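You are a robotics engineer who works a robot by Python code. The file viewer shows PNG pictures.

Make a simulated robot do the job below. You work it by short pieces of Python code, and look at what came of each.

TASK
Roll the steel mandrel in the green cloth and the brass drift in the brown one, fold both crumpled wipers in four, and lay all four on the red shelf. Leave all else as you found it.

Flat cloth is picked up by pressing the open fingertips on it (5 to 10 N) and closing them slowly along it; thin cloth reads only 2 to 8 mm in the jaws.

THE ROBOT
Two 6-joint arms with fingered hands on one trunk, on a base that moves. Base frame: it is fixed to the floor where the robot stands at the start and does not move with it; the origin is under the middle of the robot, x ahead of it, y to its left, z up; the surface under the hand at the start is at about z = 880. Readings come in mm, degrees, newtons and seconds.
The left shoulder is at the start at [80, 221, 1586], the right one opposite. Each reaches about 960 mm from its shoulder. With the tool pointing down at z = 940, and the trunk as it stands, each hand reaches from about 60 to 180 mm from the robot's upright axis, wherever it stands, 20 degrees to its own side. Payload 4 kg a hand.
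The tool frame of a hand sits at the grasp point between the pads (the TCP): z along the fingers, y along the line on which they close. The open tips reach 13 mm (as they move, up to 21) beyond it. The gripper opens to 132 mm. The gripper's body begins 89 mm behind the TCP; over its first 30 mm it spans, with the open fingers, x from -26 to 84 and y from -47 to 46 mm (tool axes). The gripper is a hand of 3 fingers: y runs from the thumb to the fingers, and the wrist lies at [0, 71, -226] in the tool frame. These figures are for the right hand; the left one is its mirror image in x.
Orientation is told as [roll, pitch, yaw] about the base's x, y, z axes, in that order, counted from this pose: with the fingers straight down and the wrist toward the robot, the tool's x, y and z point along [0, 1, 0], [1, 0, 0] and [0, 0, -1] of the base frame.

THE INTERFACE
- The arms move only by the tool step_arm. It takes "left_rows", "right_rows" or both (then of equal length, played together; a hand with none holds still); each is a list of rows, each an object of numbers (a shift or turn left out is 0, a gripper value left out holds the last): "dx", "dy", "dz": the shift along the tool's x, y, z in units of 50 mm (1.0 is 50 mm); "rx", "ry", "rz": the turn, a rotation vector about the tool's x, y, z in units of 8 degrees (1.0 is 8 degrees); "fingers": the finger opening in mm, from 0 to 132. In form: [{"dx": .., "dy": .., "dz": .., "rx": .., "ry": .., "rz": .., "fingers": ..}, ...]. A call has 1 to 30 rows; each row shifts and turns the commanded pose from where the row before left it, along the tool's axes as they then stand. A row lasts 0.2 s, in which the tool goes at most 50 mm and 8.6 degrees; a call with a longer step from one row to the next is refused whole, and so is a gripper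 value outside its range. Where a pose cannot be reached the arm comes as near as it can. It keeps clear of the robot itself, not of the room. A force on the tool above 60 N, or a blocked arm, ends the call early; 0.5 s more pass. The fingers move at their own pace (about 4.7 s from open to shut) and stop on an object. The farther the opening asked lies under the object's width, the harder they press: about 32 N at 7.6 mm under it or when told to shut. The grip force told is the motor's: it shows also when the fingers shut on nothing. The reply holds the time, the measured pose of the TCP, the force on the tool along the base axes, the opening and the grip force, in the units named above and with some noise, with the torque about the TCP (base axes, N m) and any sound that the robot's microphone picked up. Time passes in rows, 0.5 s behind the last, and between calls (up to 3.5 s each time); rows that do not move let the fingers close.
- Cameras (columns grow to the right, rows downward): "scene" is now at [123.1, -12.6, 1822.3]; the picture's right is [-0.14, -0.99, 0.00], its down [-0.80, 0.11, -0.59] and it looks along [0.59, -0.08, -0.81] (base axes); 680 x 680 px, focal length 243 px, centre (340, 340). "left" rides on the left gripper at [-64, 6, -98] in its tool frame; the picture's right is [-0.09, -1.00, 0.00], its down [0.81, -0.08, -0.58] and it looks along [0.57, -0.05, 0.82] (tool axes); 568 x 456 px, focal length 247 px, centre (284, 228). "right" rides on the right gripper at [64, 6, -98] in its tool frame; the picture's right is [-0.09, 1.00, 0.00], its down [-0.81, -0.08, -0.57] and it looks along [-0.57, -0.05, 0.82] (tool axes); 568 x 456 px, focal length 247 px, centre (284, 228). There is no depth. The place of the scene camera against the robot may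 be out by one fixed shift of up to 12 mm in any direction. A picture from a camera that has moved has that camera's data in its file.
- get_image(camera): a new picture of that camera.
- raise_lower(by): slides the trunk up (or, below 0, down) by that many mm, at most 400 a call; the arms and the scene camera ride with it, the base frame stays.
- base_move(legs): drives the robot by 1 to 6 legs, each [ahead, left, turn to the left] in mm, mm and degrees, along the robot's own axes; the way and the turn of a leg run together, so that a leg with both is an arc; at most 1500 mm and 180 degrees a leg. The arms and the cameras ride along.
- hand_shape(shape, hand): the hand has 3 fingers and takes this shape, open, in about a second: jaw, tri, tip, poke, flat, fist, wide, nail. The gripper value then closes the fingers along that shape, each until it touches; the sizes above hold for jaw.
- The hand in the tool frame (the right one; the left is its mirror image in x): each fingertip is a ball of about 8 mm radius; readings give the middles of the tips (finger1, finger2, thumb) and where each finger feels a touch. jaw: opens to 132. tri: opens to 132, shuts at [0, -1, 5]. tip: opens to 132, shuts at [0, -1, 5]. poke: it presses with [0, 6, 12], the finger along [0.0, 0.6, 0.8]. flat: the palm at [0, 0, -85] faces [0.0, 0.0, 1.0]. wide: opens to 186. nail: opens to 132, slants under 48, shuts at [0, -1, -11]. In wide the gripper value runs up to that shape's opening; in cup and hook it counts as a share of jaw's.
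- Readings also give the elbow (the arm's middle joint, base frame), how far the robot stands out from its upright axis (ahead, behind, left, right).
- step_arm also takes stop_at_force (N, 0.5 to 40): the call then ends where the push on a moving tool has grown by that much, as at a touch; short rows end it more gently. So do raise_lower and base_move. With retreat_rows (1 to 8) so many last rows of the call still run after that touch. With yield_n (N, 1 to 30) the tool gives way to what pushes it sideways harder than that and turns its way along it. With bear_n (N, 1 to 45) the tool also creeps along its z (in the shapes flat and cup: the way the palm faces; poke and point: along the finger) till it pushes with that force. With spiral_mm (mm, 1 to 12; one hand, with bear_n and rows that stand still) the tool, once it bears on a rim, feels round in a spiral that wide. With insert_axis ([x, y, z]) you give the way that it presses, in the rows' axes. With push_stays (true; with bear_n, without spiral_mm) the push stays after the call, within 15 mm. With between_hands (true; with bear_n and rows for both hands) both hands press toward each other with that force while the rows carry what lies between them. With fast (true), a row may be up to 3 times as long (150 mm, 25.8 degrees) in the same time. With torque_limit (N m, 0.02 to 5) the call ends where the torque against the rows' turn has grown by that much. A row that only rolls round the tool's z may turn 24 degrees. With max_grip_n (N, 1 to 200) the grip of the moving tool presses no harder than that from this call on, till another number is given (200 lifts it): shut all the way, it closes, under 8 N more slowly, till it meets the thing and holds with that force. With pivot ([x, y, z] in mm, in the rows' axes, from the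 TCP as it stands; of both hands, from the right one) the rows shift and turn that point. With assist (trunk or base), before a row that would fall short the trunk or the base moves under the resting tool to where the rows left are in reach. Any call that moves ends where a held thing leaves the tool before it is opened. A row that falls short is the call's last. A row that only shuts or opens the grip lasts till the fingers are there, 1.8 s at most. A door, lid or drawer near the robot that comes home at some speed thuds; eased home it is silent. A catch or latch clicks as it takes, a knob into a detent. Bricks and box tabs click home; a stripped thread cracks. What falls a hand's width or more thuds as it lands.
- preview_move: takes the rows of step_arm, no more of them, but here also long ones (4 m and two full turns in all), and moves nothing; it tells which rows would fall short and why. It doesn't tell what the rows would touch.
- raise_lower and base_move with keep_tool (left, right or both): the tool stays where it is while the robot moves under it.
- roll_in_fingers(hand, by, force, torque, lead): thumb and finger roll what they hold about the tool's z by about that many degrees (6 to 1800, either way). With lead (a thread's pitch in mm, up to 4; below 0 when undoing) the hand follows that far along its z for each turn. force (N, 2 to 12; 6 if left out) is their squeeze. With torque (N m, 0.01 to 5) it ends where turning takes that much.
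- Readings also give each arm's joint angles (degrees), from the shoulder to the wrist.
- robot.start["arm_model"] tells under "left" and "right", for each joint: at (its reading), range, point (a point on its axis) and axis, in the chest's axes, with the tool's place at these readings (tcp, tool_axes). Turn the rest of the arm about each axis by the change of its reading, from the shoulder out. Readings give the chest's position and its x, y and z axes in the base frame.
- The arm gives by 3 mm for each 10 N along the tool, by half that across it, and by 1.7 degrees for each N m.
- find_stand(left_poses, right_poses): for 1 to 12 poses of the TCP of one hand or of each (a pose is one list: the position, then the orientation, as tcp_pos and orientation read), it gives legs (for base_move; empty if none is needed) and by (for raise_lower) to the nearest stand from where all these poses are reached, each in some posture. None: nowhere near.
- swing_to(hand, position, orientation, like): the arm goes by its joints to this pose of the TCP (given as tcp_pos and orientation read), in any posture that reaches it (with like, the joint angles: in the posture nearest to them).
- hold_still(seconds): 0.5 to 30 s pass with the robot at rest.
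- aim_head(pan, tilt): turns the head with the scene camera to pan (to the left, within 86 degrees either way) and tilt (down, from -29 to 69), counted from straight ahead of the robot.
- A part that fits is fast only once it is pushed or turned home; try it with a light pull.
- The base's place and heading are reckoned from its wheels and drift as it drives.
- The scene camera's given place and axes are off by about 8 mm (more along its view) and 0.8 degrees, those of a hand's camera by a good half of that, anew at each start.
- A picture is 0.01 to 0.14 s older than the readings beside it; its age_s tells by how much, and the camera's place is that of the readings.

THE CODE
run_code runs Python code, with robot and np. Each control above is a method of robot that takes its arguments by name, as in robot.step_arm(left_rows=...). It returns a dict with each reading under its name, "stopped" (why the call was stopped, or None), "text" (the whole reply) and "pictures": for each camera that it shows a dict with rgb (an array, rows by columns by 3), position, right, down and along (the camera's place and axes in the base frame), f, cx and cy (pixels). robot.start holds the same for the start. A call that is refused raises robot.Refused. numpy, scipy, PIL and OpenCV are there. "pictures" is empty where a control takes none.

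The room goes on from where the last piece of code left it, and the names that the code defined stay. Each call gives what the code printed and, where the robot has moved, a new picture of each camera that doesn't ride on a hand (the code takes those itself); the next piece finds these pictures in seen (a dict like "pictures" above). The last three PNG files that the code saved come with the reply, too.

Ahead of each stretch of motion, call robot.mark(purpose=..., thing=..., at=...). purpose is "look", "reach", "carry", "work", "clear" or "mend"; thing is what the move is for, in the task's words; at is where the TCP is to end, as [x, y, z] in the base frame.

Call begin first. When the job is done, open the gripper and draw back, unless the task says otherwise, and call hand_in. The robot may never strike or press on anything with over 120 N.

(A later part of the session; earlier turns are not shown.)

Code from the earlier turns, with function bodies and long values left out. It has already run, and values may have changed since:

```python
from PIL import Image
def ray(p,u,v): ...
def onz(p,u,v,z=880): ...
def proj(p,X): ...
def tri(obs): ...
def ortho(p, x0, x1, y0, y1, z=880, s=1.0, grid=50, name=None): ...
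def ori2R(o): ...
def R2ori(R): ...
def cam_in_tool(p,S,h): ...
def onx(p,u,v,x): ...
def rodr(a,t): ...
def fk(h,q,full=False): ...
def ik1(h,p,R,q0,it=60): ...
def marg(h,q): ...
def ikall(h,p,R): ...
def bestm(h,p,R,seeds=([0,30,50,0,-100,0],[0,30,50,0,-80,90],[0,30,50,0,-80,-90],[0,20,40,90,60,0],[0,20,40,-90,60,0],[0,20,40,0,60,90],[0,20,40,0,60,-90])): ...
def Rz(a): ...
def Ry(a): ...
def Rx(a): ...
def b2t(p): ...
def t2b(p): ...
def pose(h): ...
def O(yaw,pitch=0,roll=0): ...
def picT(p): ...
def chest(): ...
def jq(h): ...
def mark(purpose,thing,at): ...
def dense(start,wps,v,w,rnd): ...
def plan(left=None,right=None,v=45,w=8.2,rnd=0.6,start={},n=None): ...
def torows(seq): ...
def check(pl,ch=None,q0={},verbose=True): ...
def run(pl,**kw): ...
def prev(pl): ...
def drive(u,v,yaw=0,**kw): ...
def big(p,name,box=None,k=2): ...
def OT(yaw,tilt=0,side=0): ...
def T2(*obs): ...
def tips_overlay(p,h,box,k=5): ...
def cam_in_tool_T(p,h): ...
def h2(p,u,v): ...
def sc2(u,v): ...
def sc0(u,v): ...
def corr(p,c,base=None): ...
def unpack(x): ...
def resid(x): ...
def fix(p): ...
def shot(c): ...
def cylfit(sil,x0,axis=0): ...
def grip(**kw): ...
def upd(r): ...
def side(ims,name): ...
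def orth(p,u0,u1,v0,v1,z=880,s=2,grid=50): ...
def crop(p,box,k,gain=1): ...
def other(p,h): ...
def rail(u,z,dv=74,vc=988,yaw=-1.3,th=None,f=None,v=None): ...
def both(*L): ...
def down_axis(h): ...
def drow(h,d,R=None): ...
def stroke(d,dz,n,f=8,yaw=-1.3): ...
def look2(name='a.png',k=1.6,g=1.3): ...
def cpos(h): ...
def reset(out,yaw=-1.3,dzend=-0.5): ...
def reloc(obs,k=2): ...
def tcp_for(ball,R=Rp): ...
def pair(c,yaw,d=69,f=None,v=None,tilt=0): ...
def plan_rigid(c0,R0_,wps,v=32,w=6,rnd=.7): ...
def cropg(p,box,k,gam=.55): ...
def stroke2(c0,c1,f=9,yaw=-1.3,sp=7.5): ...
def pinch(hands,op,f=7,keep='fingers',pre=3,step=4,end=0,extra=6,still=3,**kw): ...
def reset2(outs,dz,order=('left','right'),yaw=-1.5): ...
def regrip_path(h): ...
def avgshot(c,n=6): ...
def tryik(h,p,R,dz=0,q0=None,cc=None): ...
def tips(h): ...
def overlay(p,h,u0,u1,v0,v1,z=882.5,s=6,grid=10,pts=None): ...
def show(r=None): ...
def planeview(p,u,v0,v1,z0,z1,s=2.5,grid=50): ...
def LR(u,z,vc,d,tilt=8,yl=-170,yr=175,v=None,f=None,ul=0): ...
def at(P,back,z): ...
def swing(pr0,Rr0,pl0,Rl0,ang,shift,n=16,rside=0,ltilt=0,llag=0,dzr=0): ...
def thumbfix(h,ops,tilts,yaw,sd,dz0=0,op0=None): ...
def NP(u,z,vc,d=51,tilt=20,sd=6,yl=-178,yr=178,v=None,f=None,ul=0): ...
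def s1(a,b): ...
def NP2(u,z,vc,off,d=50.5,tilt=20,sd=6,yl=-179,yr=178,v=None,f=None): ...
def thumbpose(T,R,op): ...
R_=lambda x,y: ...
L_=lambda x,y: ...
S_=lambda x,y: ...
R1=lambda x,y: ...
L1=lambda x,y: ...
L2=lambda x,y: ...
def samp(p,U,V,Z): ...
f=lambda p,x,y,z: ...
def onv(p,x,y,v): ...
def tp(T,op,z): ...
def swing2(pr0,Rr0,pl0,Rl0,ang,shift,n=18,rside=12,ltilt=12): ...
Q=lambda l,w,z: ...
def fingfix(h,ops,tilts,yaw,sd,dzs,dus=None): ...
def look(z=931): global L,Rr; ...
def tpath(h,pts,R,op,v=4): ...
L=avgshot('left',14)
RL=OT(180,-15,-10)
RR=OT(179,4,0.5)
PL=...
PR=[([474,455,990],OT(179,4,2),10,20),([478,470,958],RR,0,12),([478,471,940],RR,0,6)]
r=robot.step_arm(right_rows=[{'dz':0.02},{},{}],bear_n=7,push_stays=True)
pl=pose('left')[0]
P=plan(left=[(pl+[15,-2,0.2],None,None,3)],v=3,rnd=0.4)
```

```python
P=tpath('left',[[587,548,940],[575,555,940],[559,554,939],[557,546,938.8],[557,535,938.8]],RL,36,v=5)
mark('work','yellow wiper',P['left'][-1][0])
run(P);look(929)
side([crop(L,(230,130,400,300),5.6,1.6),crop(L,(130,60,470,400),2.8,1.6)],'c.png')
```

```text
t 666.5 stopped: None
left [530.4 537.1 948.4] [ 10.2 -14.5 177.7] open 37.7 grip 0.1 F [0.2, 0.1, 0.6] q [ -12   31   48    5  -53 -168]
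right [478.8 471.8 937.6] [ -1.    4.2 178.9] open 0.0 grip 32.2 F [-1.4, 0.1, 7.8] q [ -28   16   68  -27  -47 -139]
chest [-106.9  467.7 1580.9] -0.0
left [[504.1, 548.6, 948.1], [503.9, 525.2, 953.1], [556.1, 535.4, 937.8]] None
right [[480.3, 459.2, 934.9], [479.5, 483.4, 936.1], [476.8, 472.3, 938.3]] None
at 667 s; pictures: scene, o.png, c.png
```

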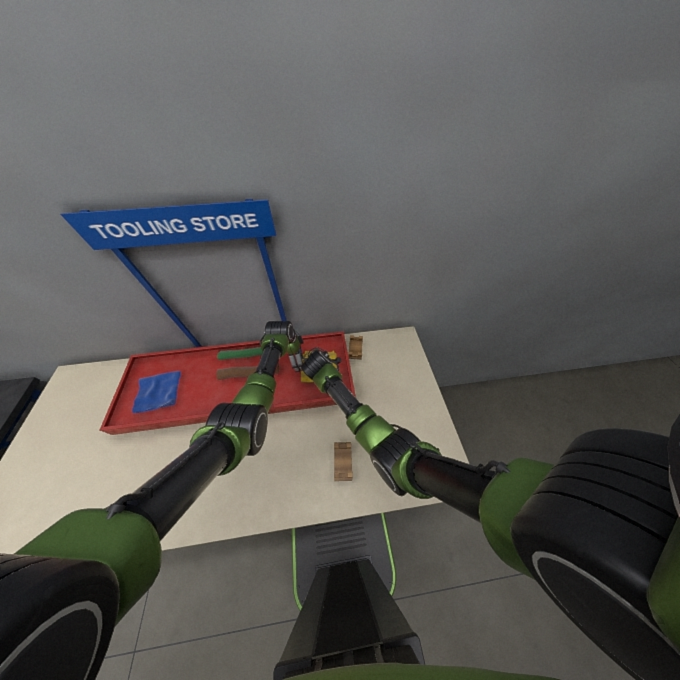

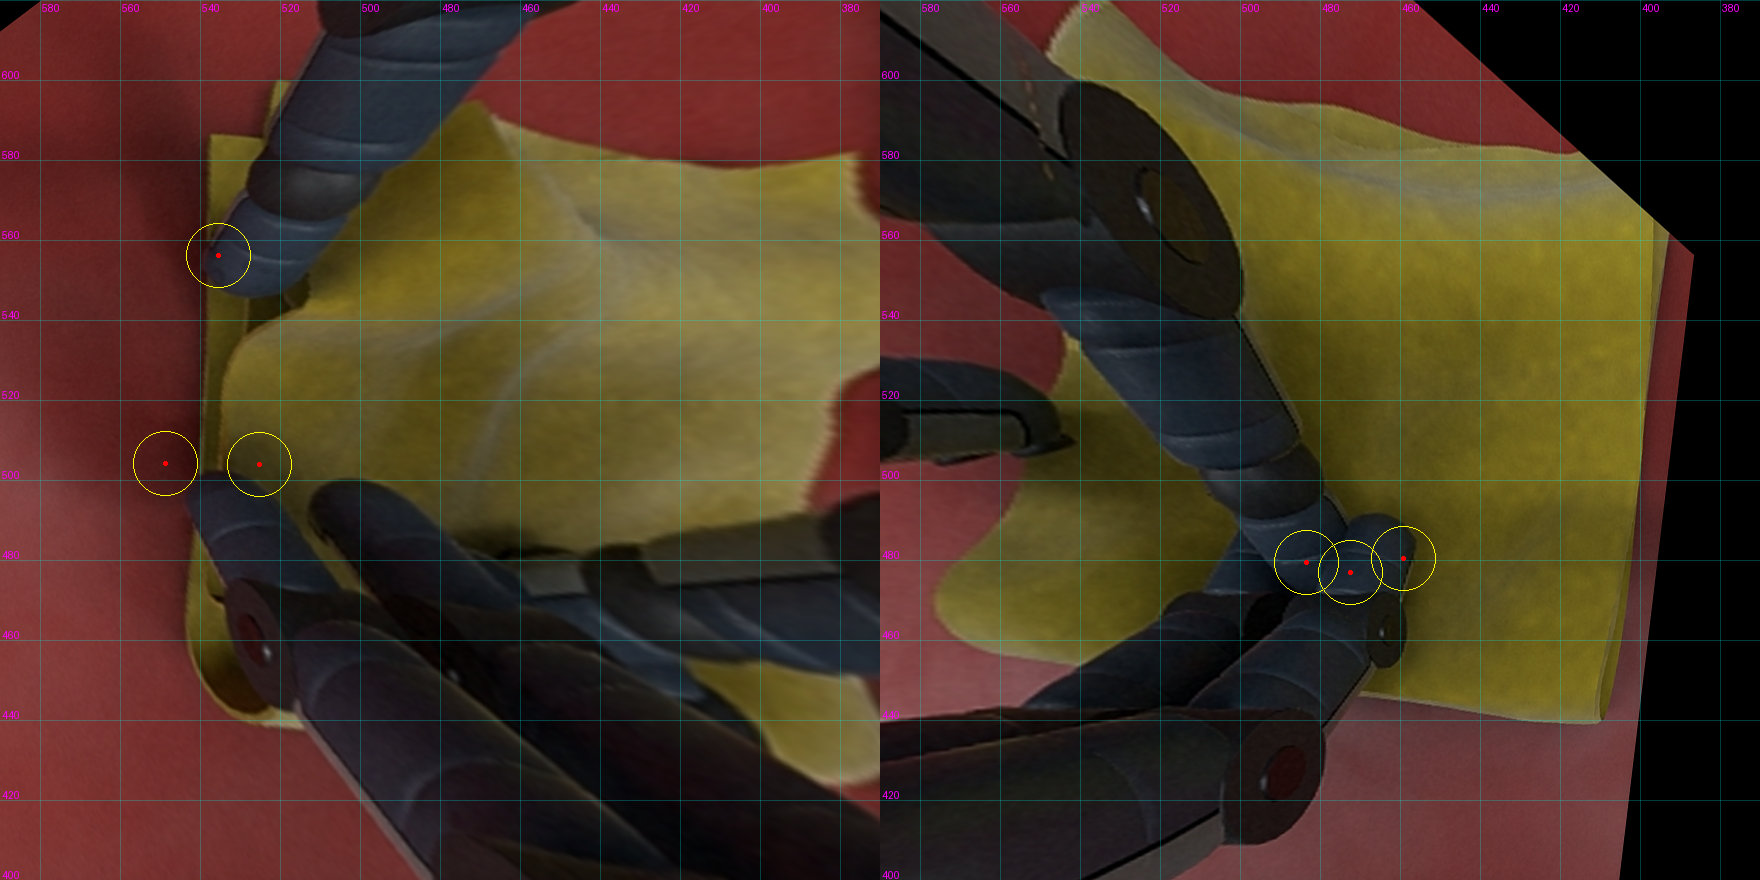

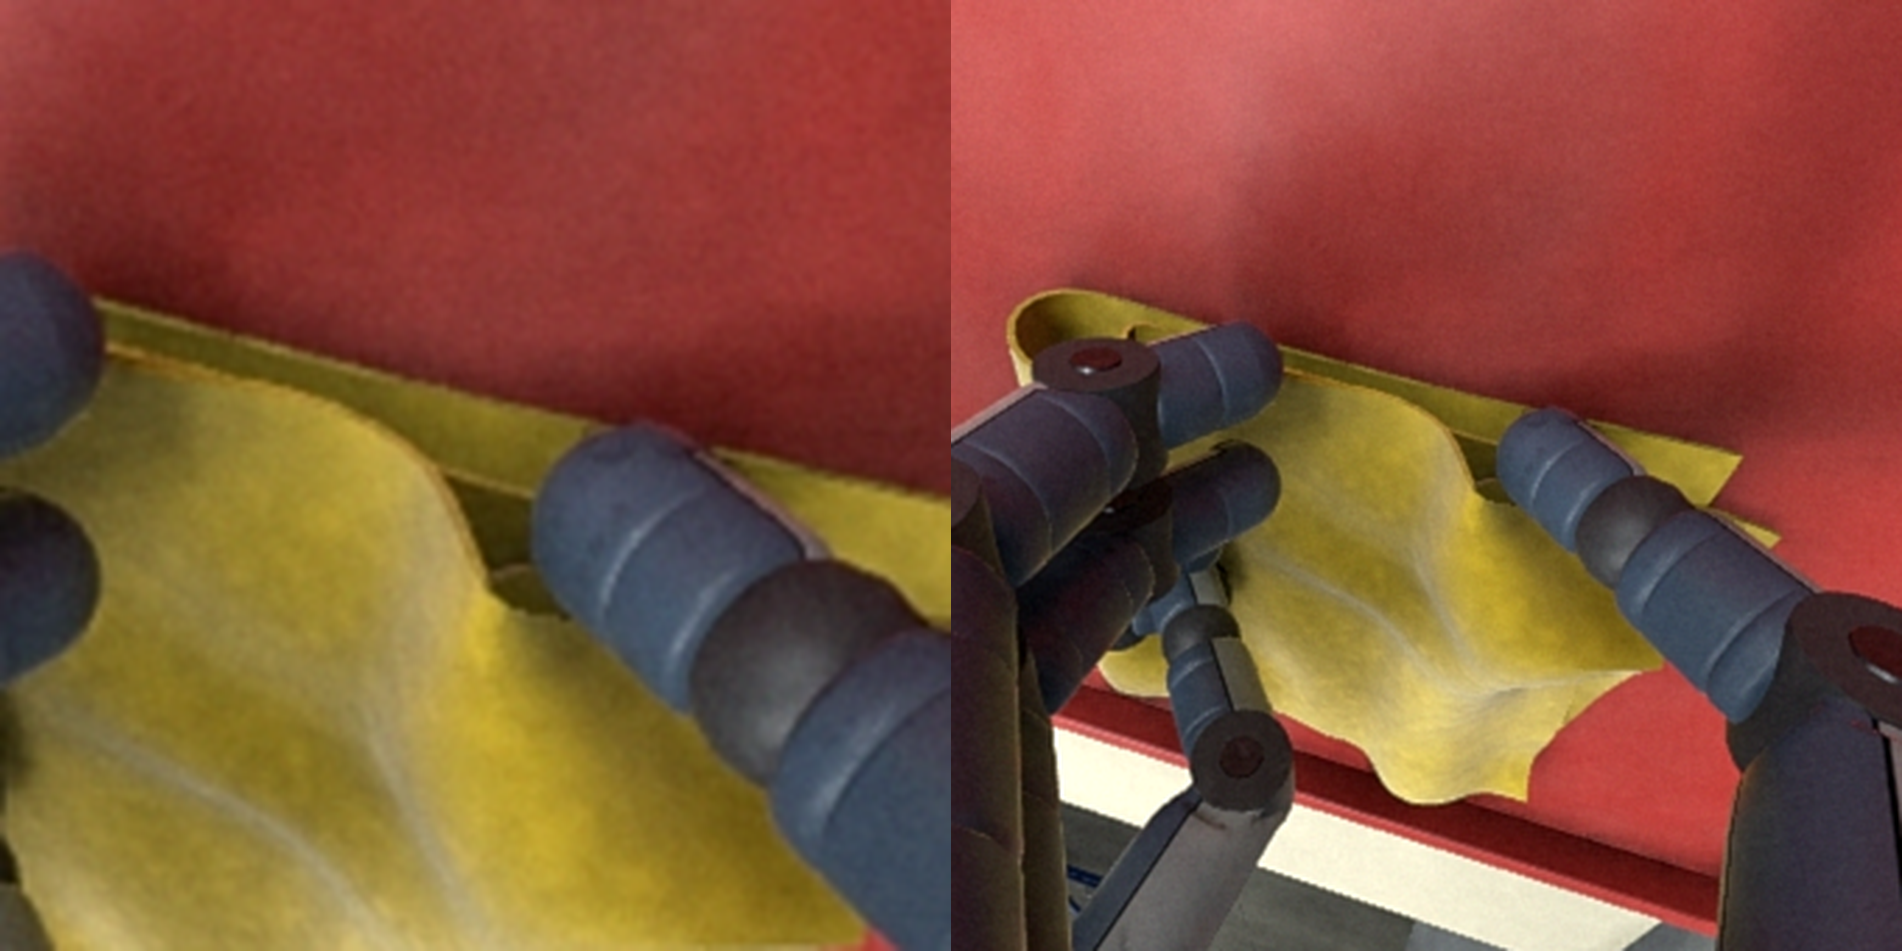

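```python
pl=pose('left')[0]
P=plan(left=[(pl+[1,-1,-1.0],None,None,1.5),(pl+[22,2,-1.2],None,None,3.5)],v=3,rnd=0.4)
mark('work','yellow wiper',P['left'][-1][0])
run(P);look(929)
side([crop(L,(200,130,370,300),5.6,1.6),crop(L,(130,60,470,400),2.8,1.6)],'c.png')
```

```text
t 668.9 stopped: None
left [553.4 538.4 947.1] [ 10.2 -14.4 177.7] open 37.4 grip 0.0 F [-0.3, -0.4, 0.4] q [ -11   38   37    5  -48 -169]
right [478.8 471.8 937.5] [ -1.    4.2 178.9] open 0.0 grip 32.6 F [-0.6, -0.3, 7.2] q [ -28   16   69  -27  -47 -139]
chest [-106.3  467.6 1580.9] -0.0
left [[527.0, 549.9, 946.8], [526.9, 526.6, 951.8], [579.1, 536.8, 936.5]] None
right [[480.2, 459.5, 936.2], [479.5, 483.4, 936.0], [476.8, 472.3, 938.2]] None
at 669 s; pictures: scene, o.png, c.png
```

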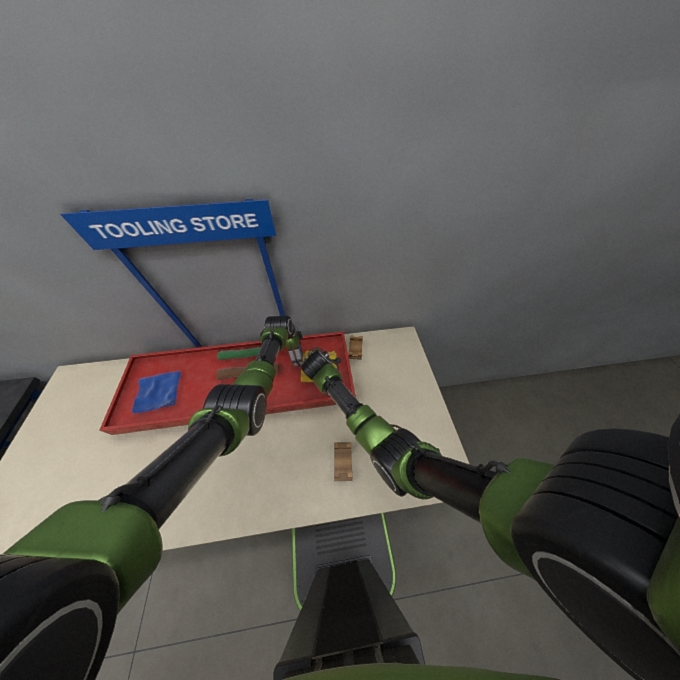

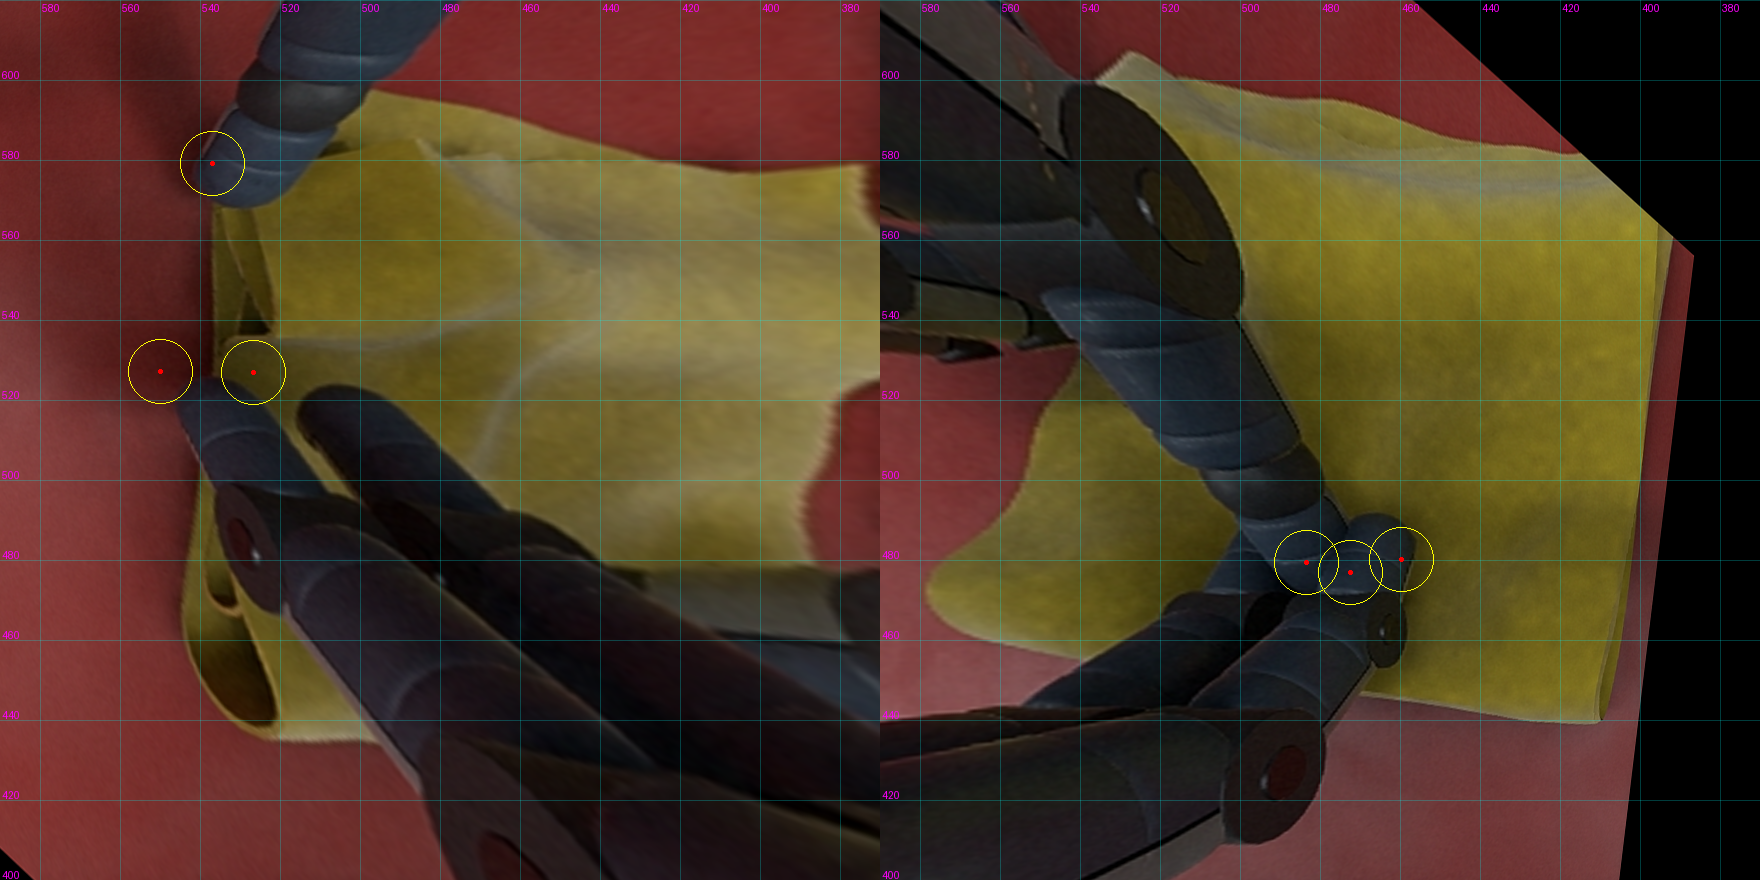

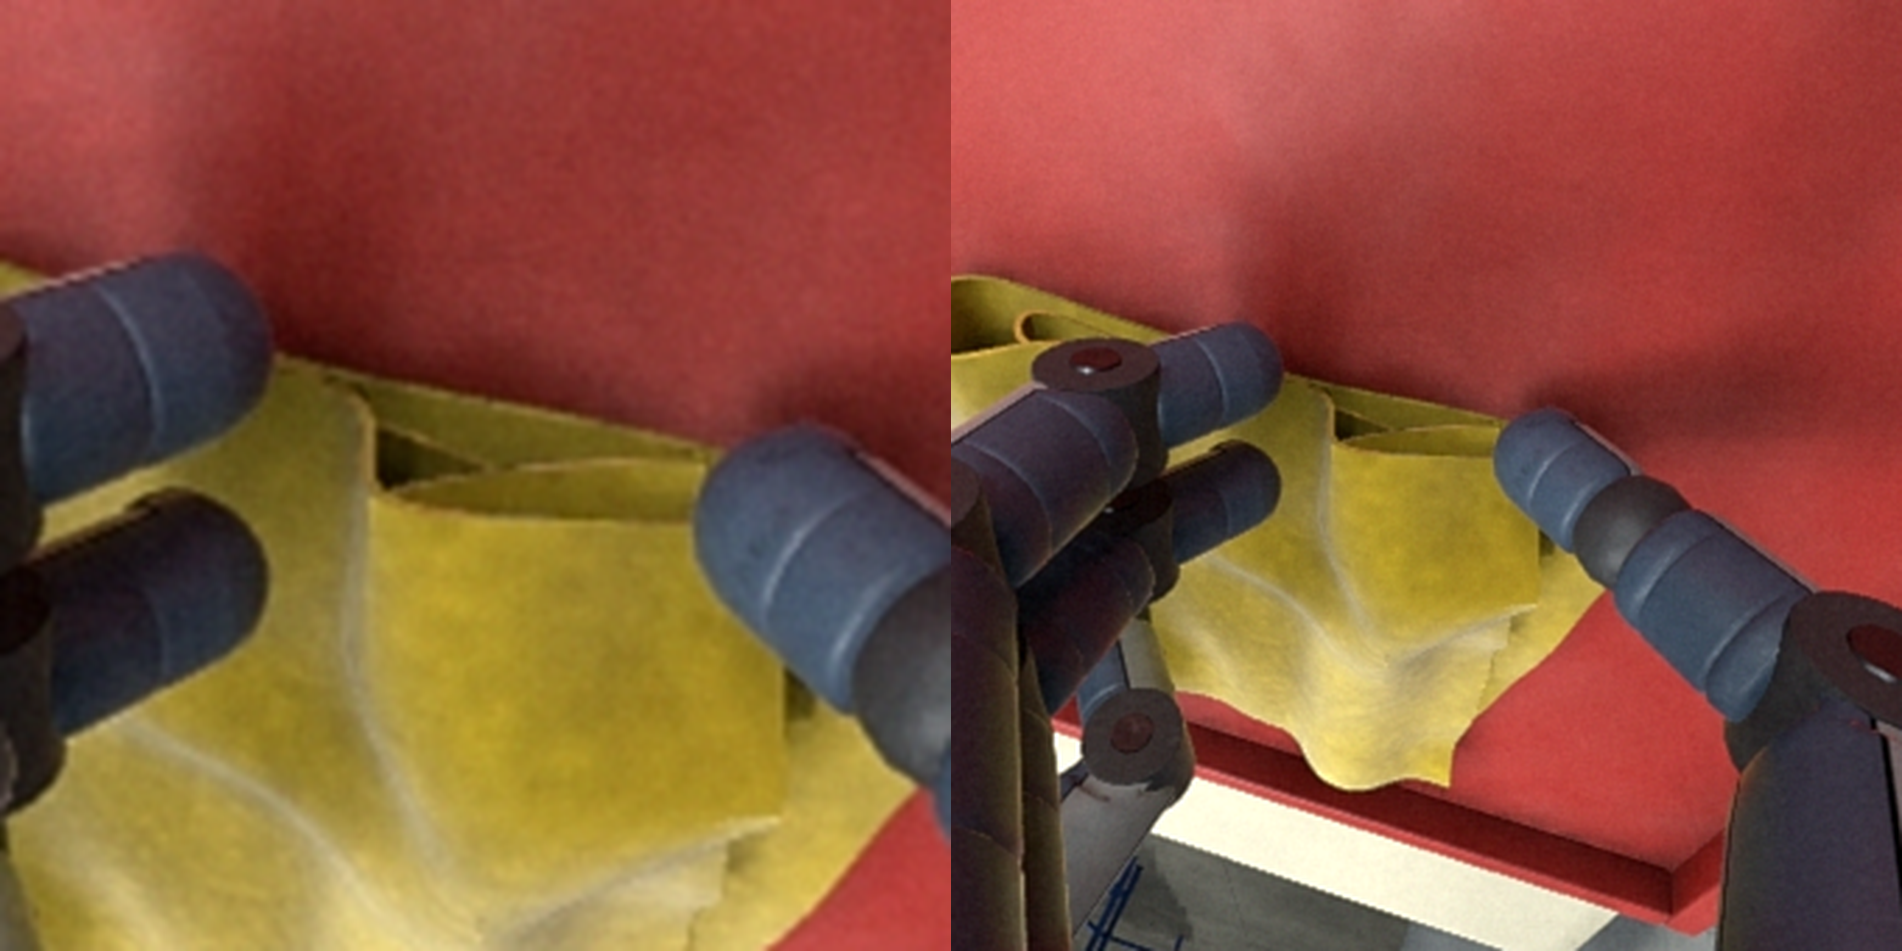

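```python
P=tpath('left',[[579,538,945],[574,528,945],[573.5,527,936.6],[574.5,527,936.6],[591,530,936.0]],RL,36,v=3.5)
mark('work','yellow wiper',P['left'][-1][0])
run(P);look(929)
side([crop(L,(200,130,370,300),5.6,1.6),crop(L,(130,60,470,400),2.8,1.6)],'c.png')
```

```text
t 672.8 stopped: None
left [565.5 531.2 947.3] [ 10.2 -14.4 177.6] open 36.4 grip 0.0 F [-2.7, -0.5, 5.0] q [ -11   43   27    6  -43 -169]
right [478.8 471.8 937.5] [ -1.    4.3 178.9] open 0.0 grip 32.0 F [1.0, 0.2, 6.6] q [ -28   16   68  -27  -47 -139]
chest [-107.1  467.5 1580.9] -0.0
left [[539.2, 542.8, 947.0], [538.9, 519.4, 952.0], [589.2, 528.4, 937.2]] None
right [[480.2, 459.5, 936.2], [481.0, 483.9, 937.0], [476.8, 472.3, 938.2]] None
at 673 s; pictures: scene, o.png, c.png
```

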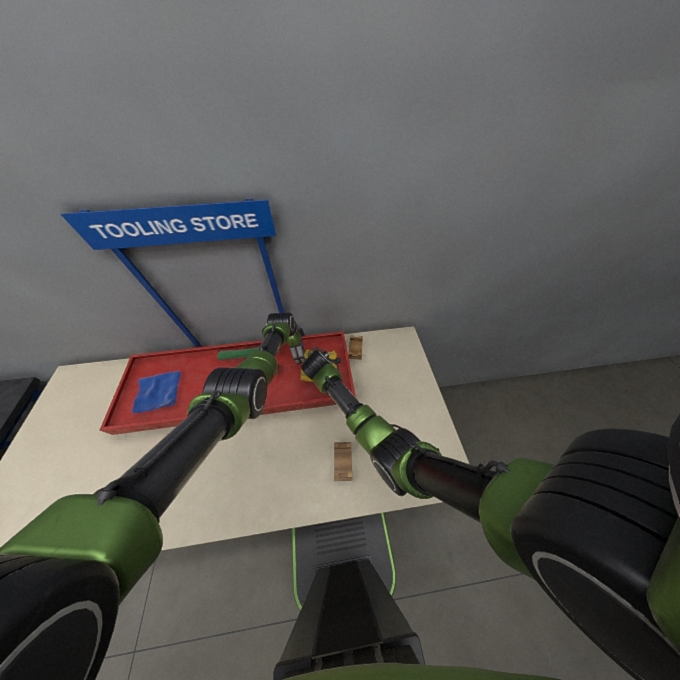

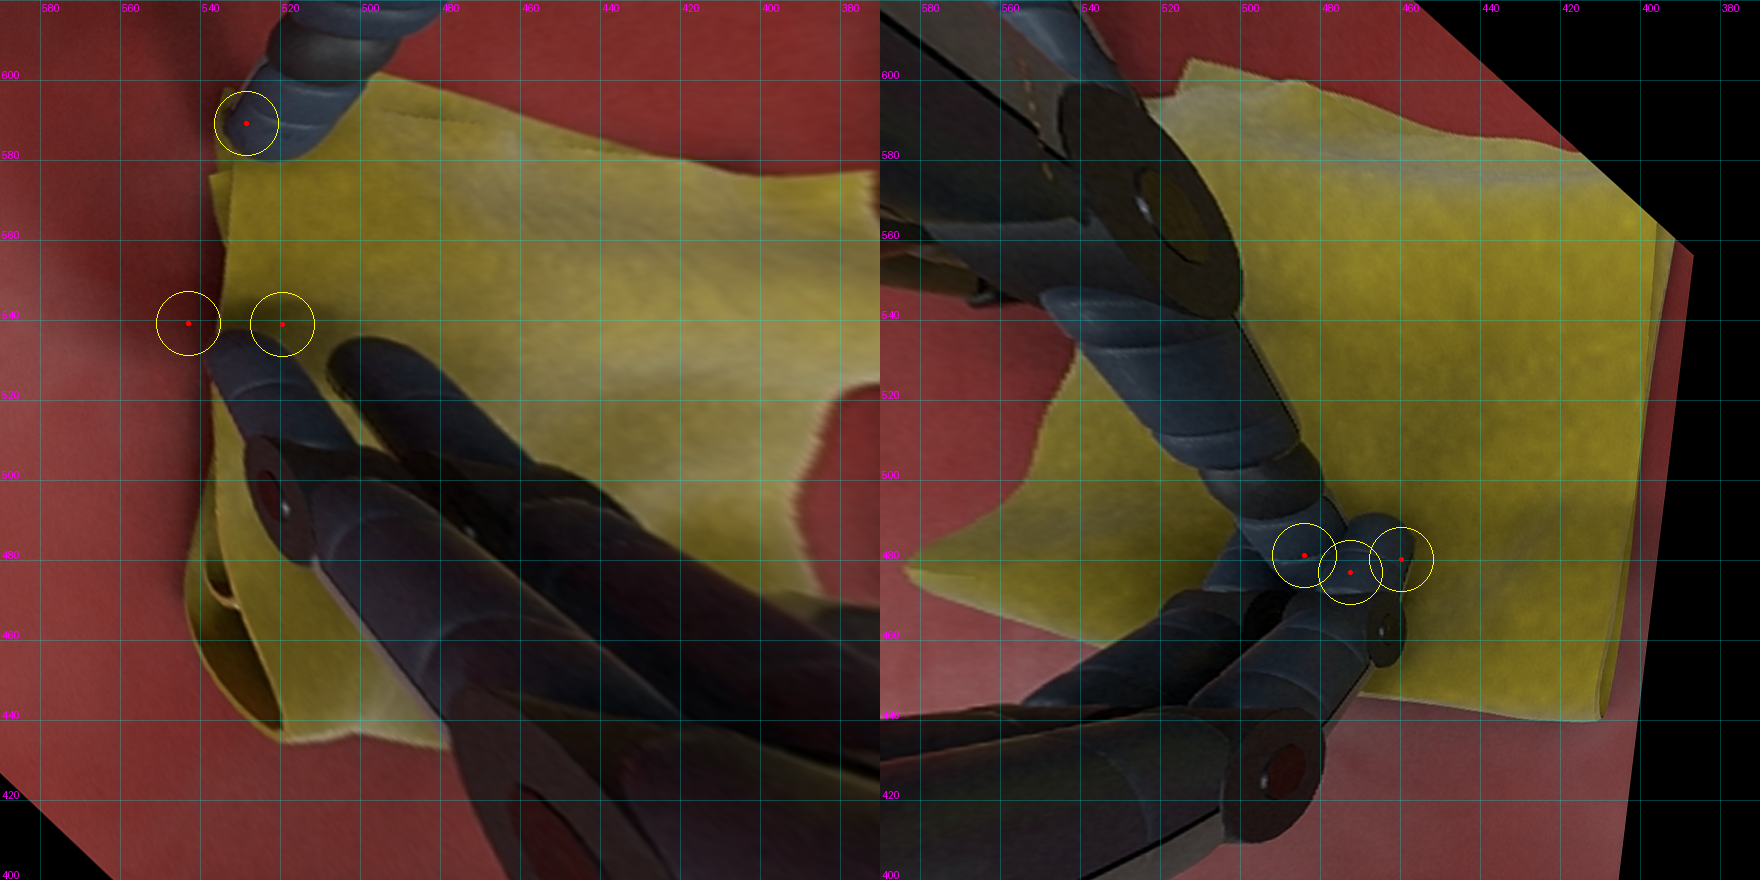

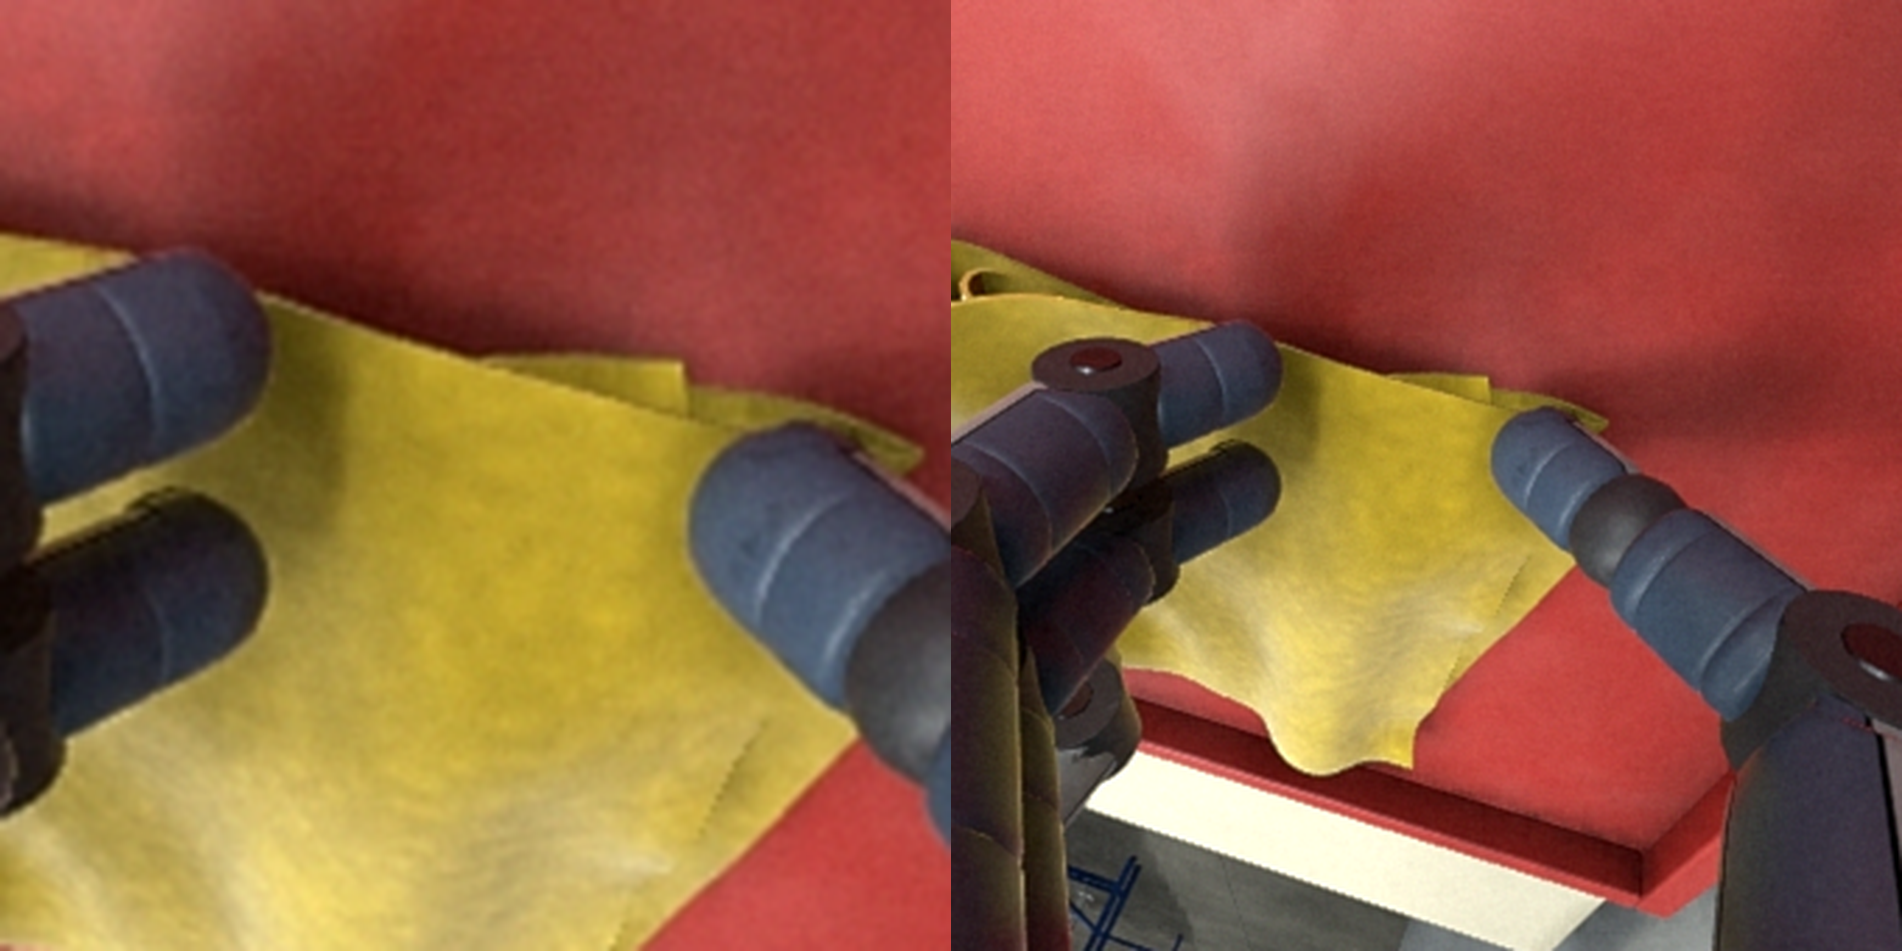

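```python
pl=pose('left')[0]
P=plan(left=[(pl+[-2,0,4],None,None,3),(pl+[-2,0,14],None,None,7),(pl+[0,-2,32],None,None,10)],v=8,rnd=0.4)
mark('clear','yellow wiper',P['left'][-1][0])
run(P);look(929)
side([crop(L,(230,100,400,270),5.6,1.6),crop(L,(130,60,470,400),2.8,1.6)],'c.png')
```

```text
t 674.6 stopped: None
left [564.6 530.  978.4] [ 10.2 -14.4 177.7] open 36.8 grip 0.1 F [0.1, -0.3, -0.2] q [ -12   38   42    4  -53 -168]
right [479.  471.9 937.4] [ -0.9   4.2 178.9] open 0.0 grip 31.8 F [-0.1, -0.1, 7.5] q [ -28   16   68  -27  -47 -139]
chest [-106.3  467.6 1580.9] -0.0
left [[538.2, 541.5, 978.1], [538.1, 518.1, 983.1], [589.9, 528.3, 968.2]] None
right [[480.4, 459.6, 936.1], [481.2, 484.0, 936.8], [477.0, 472.5, 938.1]] None
at 675 s; pictures: scene, o.png, c.png
```

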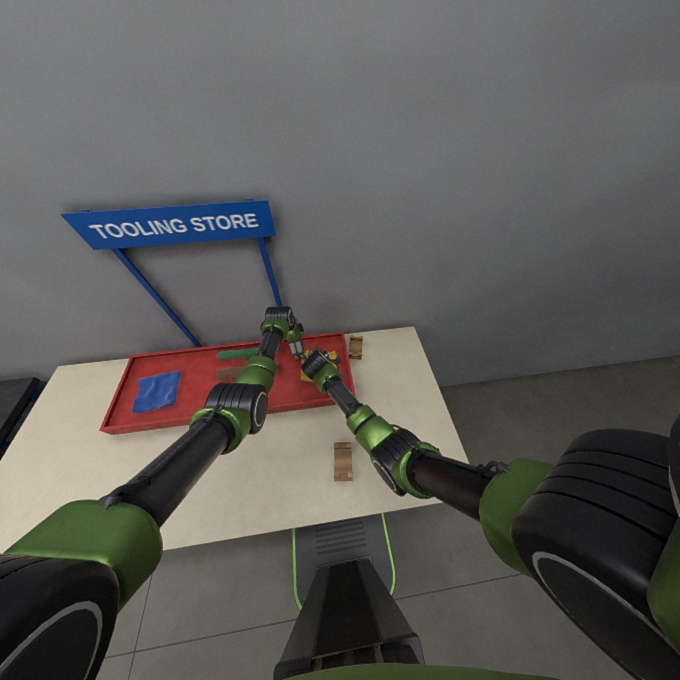

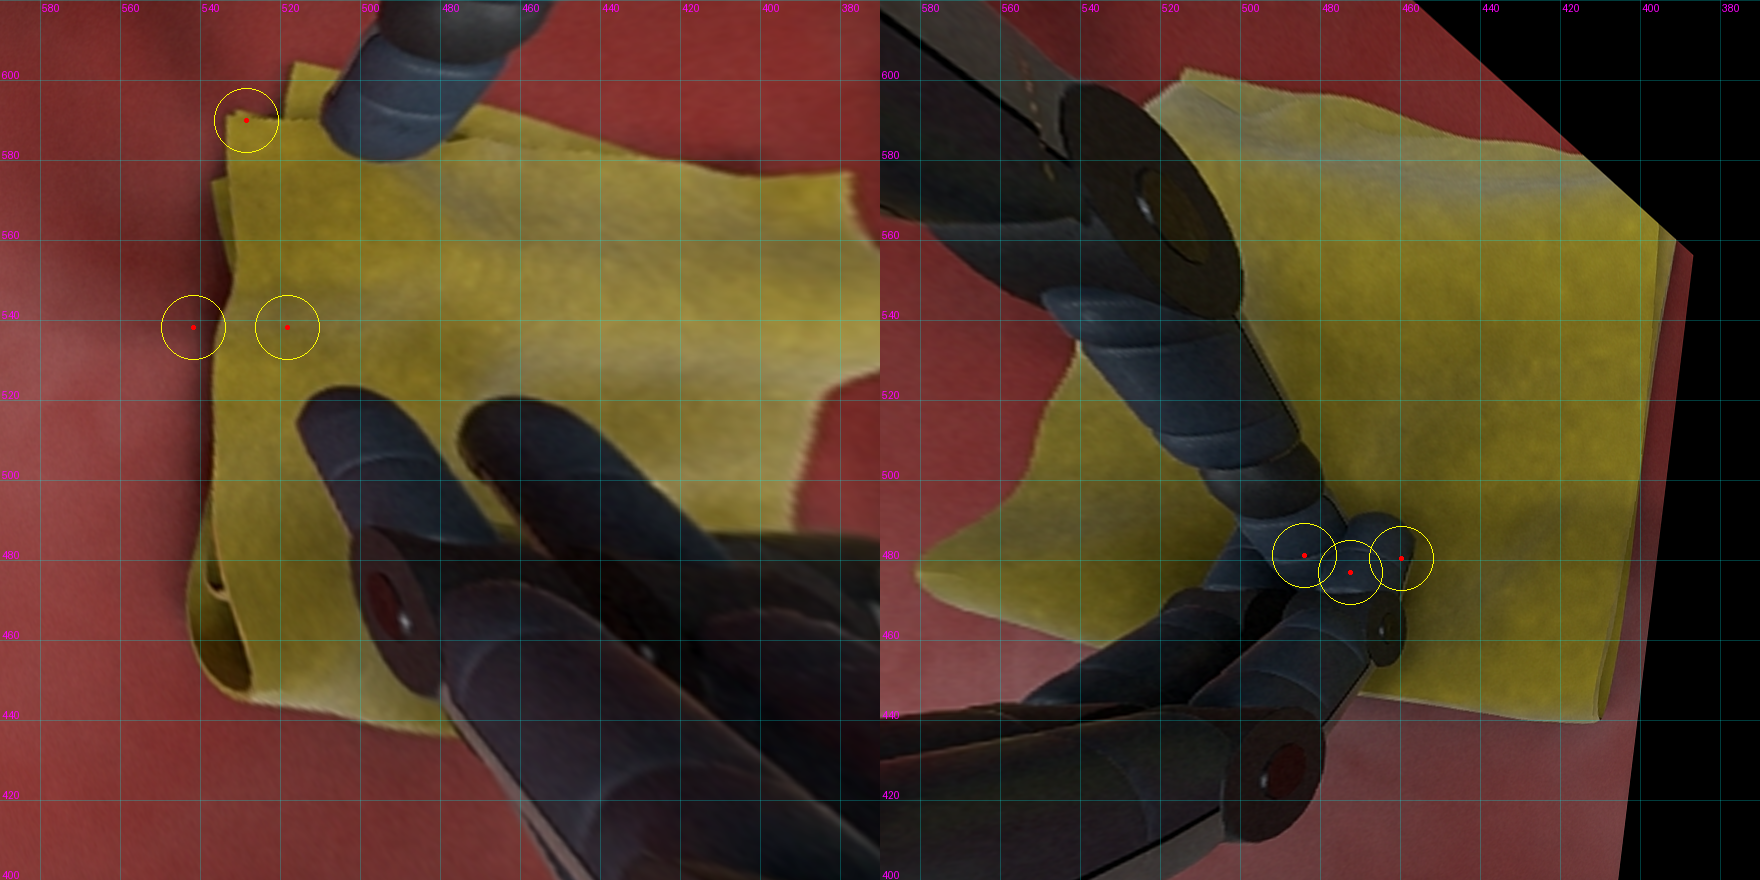

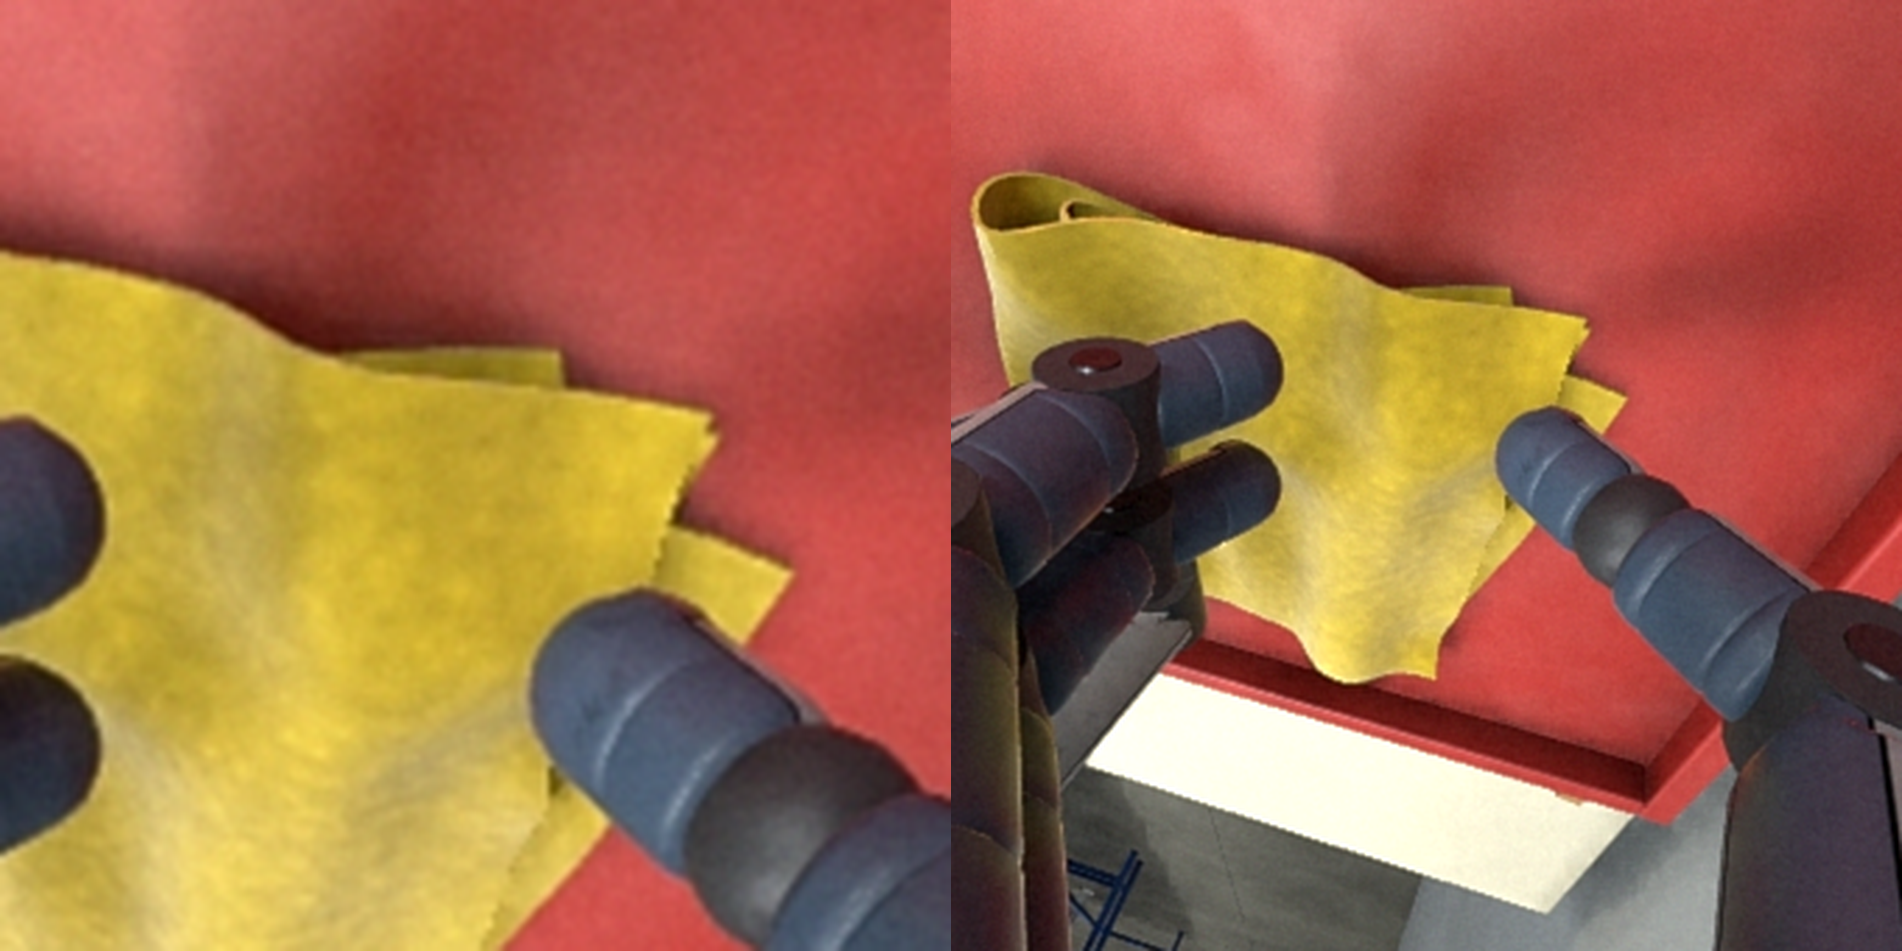

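```python
P=tpath('left',[[598,510,948],[599,508,936.6],[599,508.5,936.6],[594.5,521,936.9],[594.5,521,944],[592,525,965]],RL,36,v=4.5)
prev(P)
mark('work','yellow wiper',P['left'][-1][0])
run(P)
pl=pose('left')[0];pr=pose('right')[0]
P=plan(left=[(pl+[-65,45,70],OT(182,-2,-5),60,25)],right=[(pr+[0,0,14],None,None,7),(pr+[-15,-75,95],OT(180,4,4),50,30)],v=25,w=5)
mark('clear','yellow wiper',P['left'][-1][0])
run(P)
L=avgshot('left',8);Rr=avgshot('right',8);S=avgshot('scene',8)
side([Image.fromarray(L['rgb']).resize((965,775)),Image.fromarray(Rr['rgb']).resize((965,775))],'c.png')
side([orth(x,400,620,370,590,z=929,s=3,grid=20) for x in (L,Rr,S)],'o.png')
```

```text
left hand would fall short: row 10 (row 10: the arm is stretched; short by 6.0 mm and 0.0 degrees; another posture of the arm reaches the last pose; with assist the robot looks for a place from which the rows are in reach)
left fingertips at the last pose, as now bent (base frame): [[1077.0, 65.0, 975.0], [1075.0, 42.0, 979.0], [1127.0, 47.0, 965.0]]
t 677.5 stopped: None
  > left hand out of reach, approached as far as the arm can: row 10 (row 10: the arm is stretched; short by 6.0 mm and 0.0 degrees)
left [573.1 510.4 952.8] [ 10.2 -14.4 177.7] open 36.7 grip 0.1 F [0.0, 0.1, 1.4] q [ -13   50   15    5  -38 -167]
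right [479.  471.8 937.4] [ -0.9   4.2 178.9] open 0.0 grip 31.6 F [-0.3, 0.0, 7.5] q [ -28   16   69  -27  -47 -139]
chest [-106.   467.5 1579.9] -0.0
t 680.1 stopped: None
left [ 506.6  555.9 1023.8] [   4.8   -2.1 -178.2] open 59.7 grip 0.0 F [0.5, -1.4, 0.6] q [ -14   16   84   -7  -62 -162]
right [ 463.2  396.5 1028.9] [ -3.8   3.9 179.5] open 50.1 grip 0.0 F [-0.2, 0.4, -0.8] q [ -19    7   95  -12  -60 -158]
chest [-106.1  467.3 1580.8] -0.0
at 680 s; pictures: scene, c.png, o.png
```

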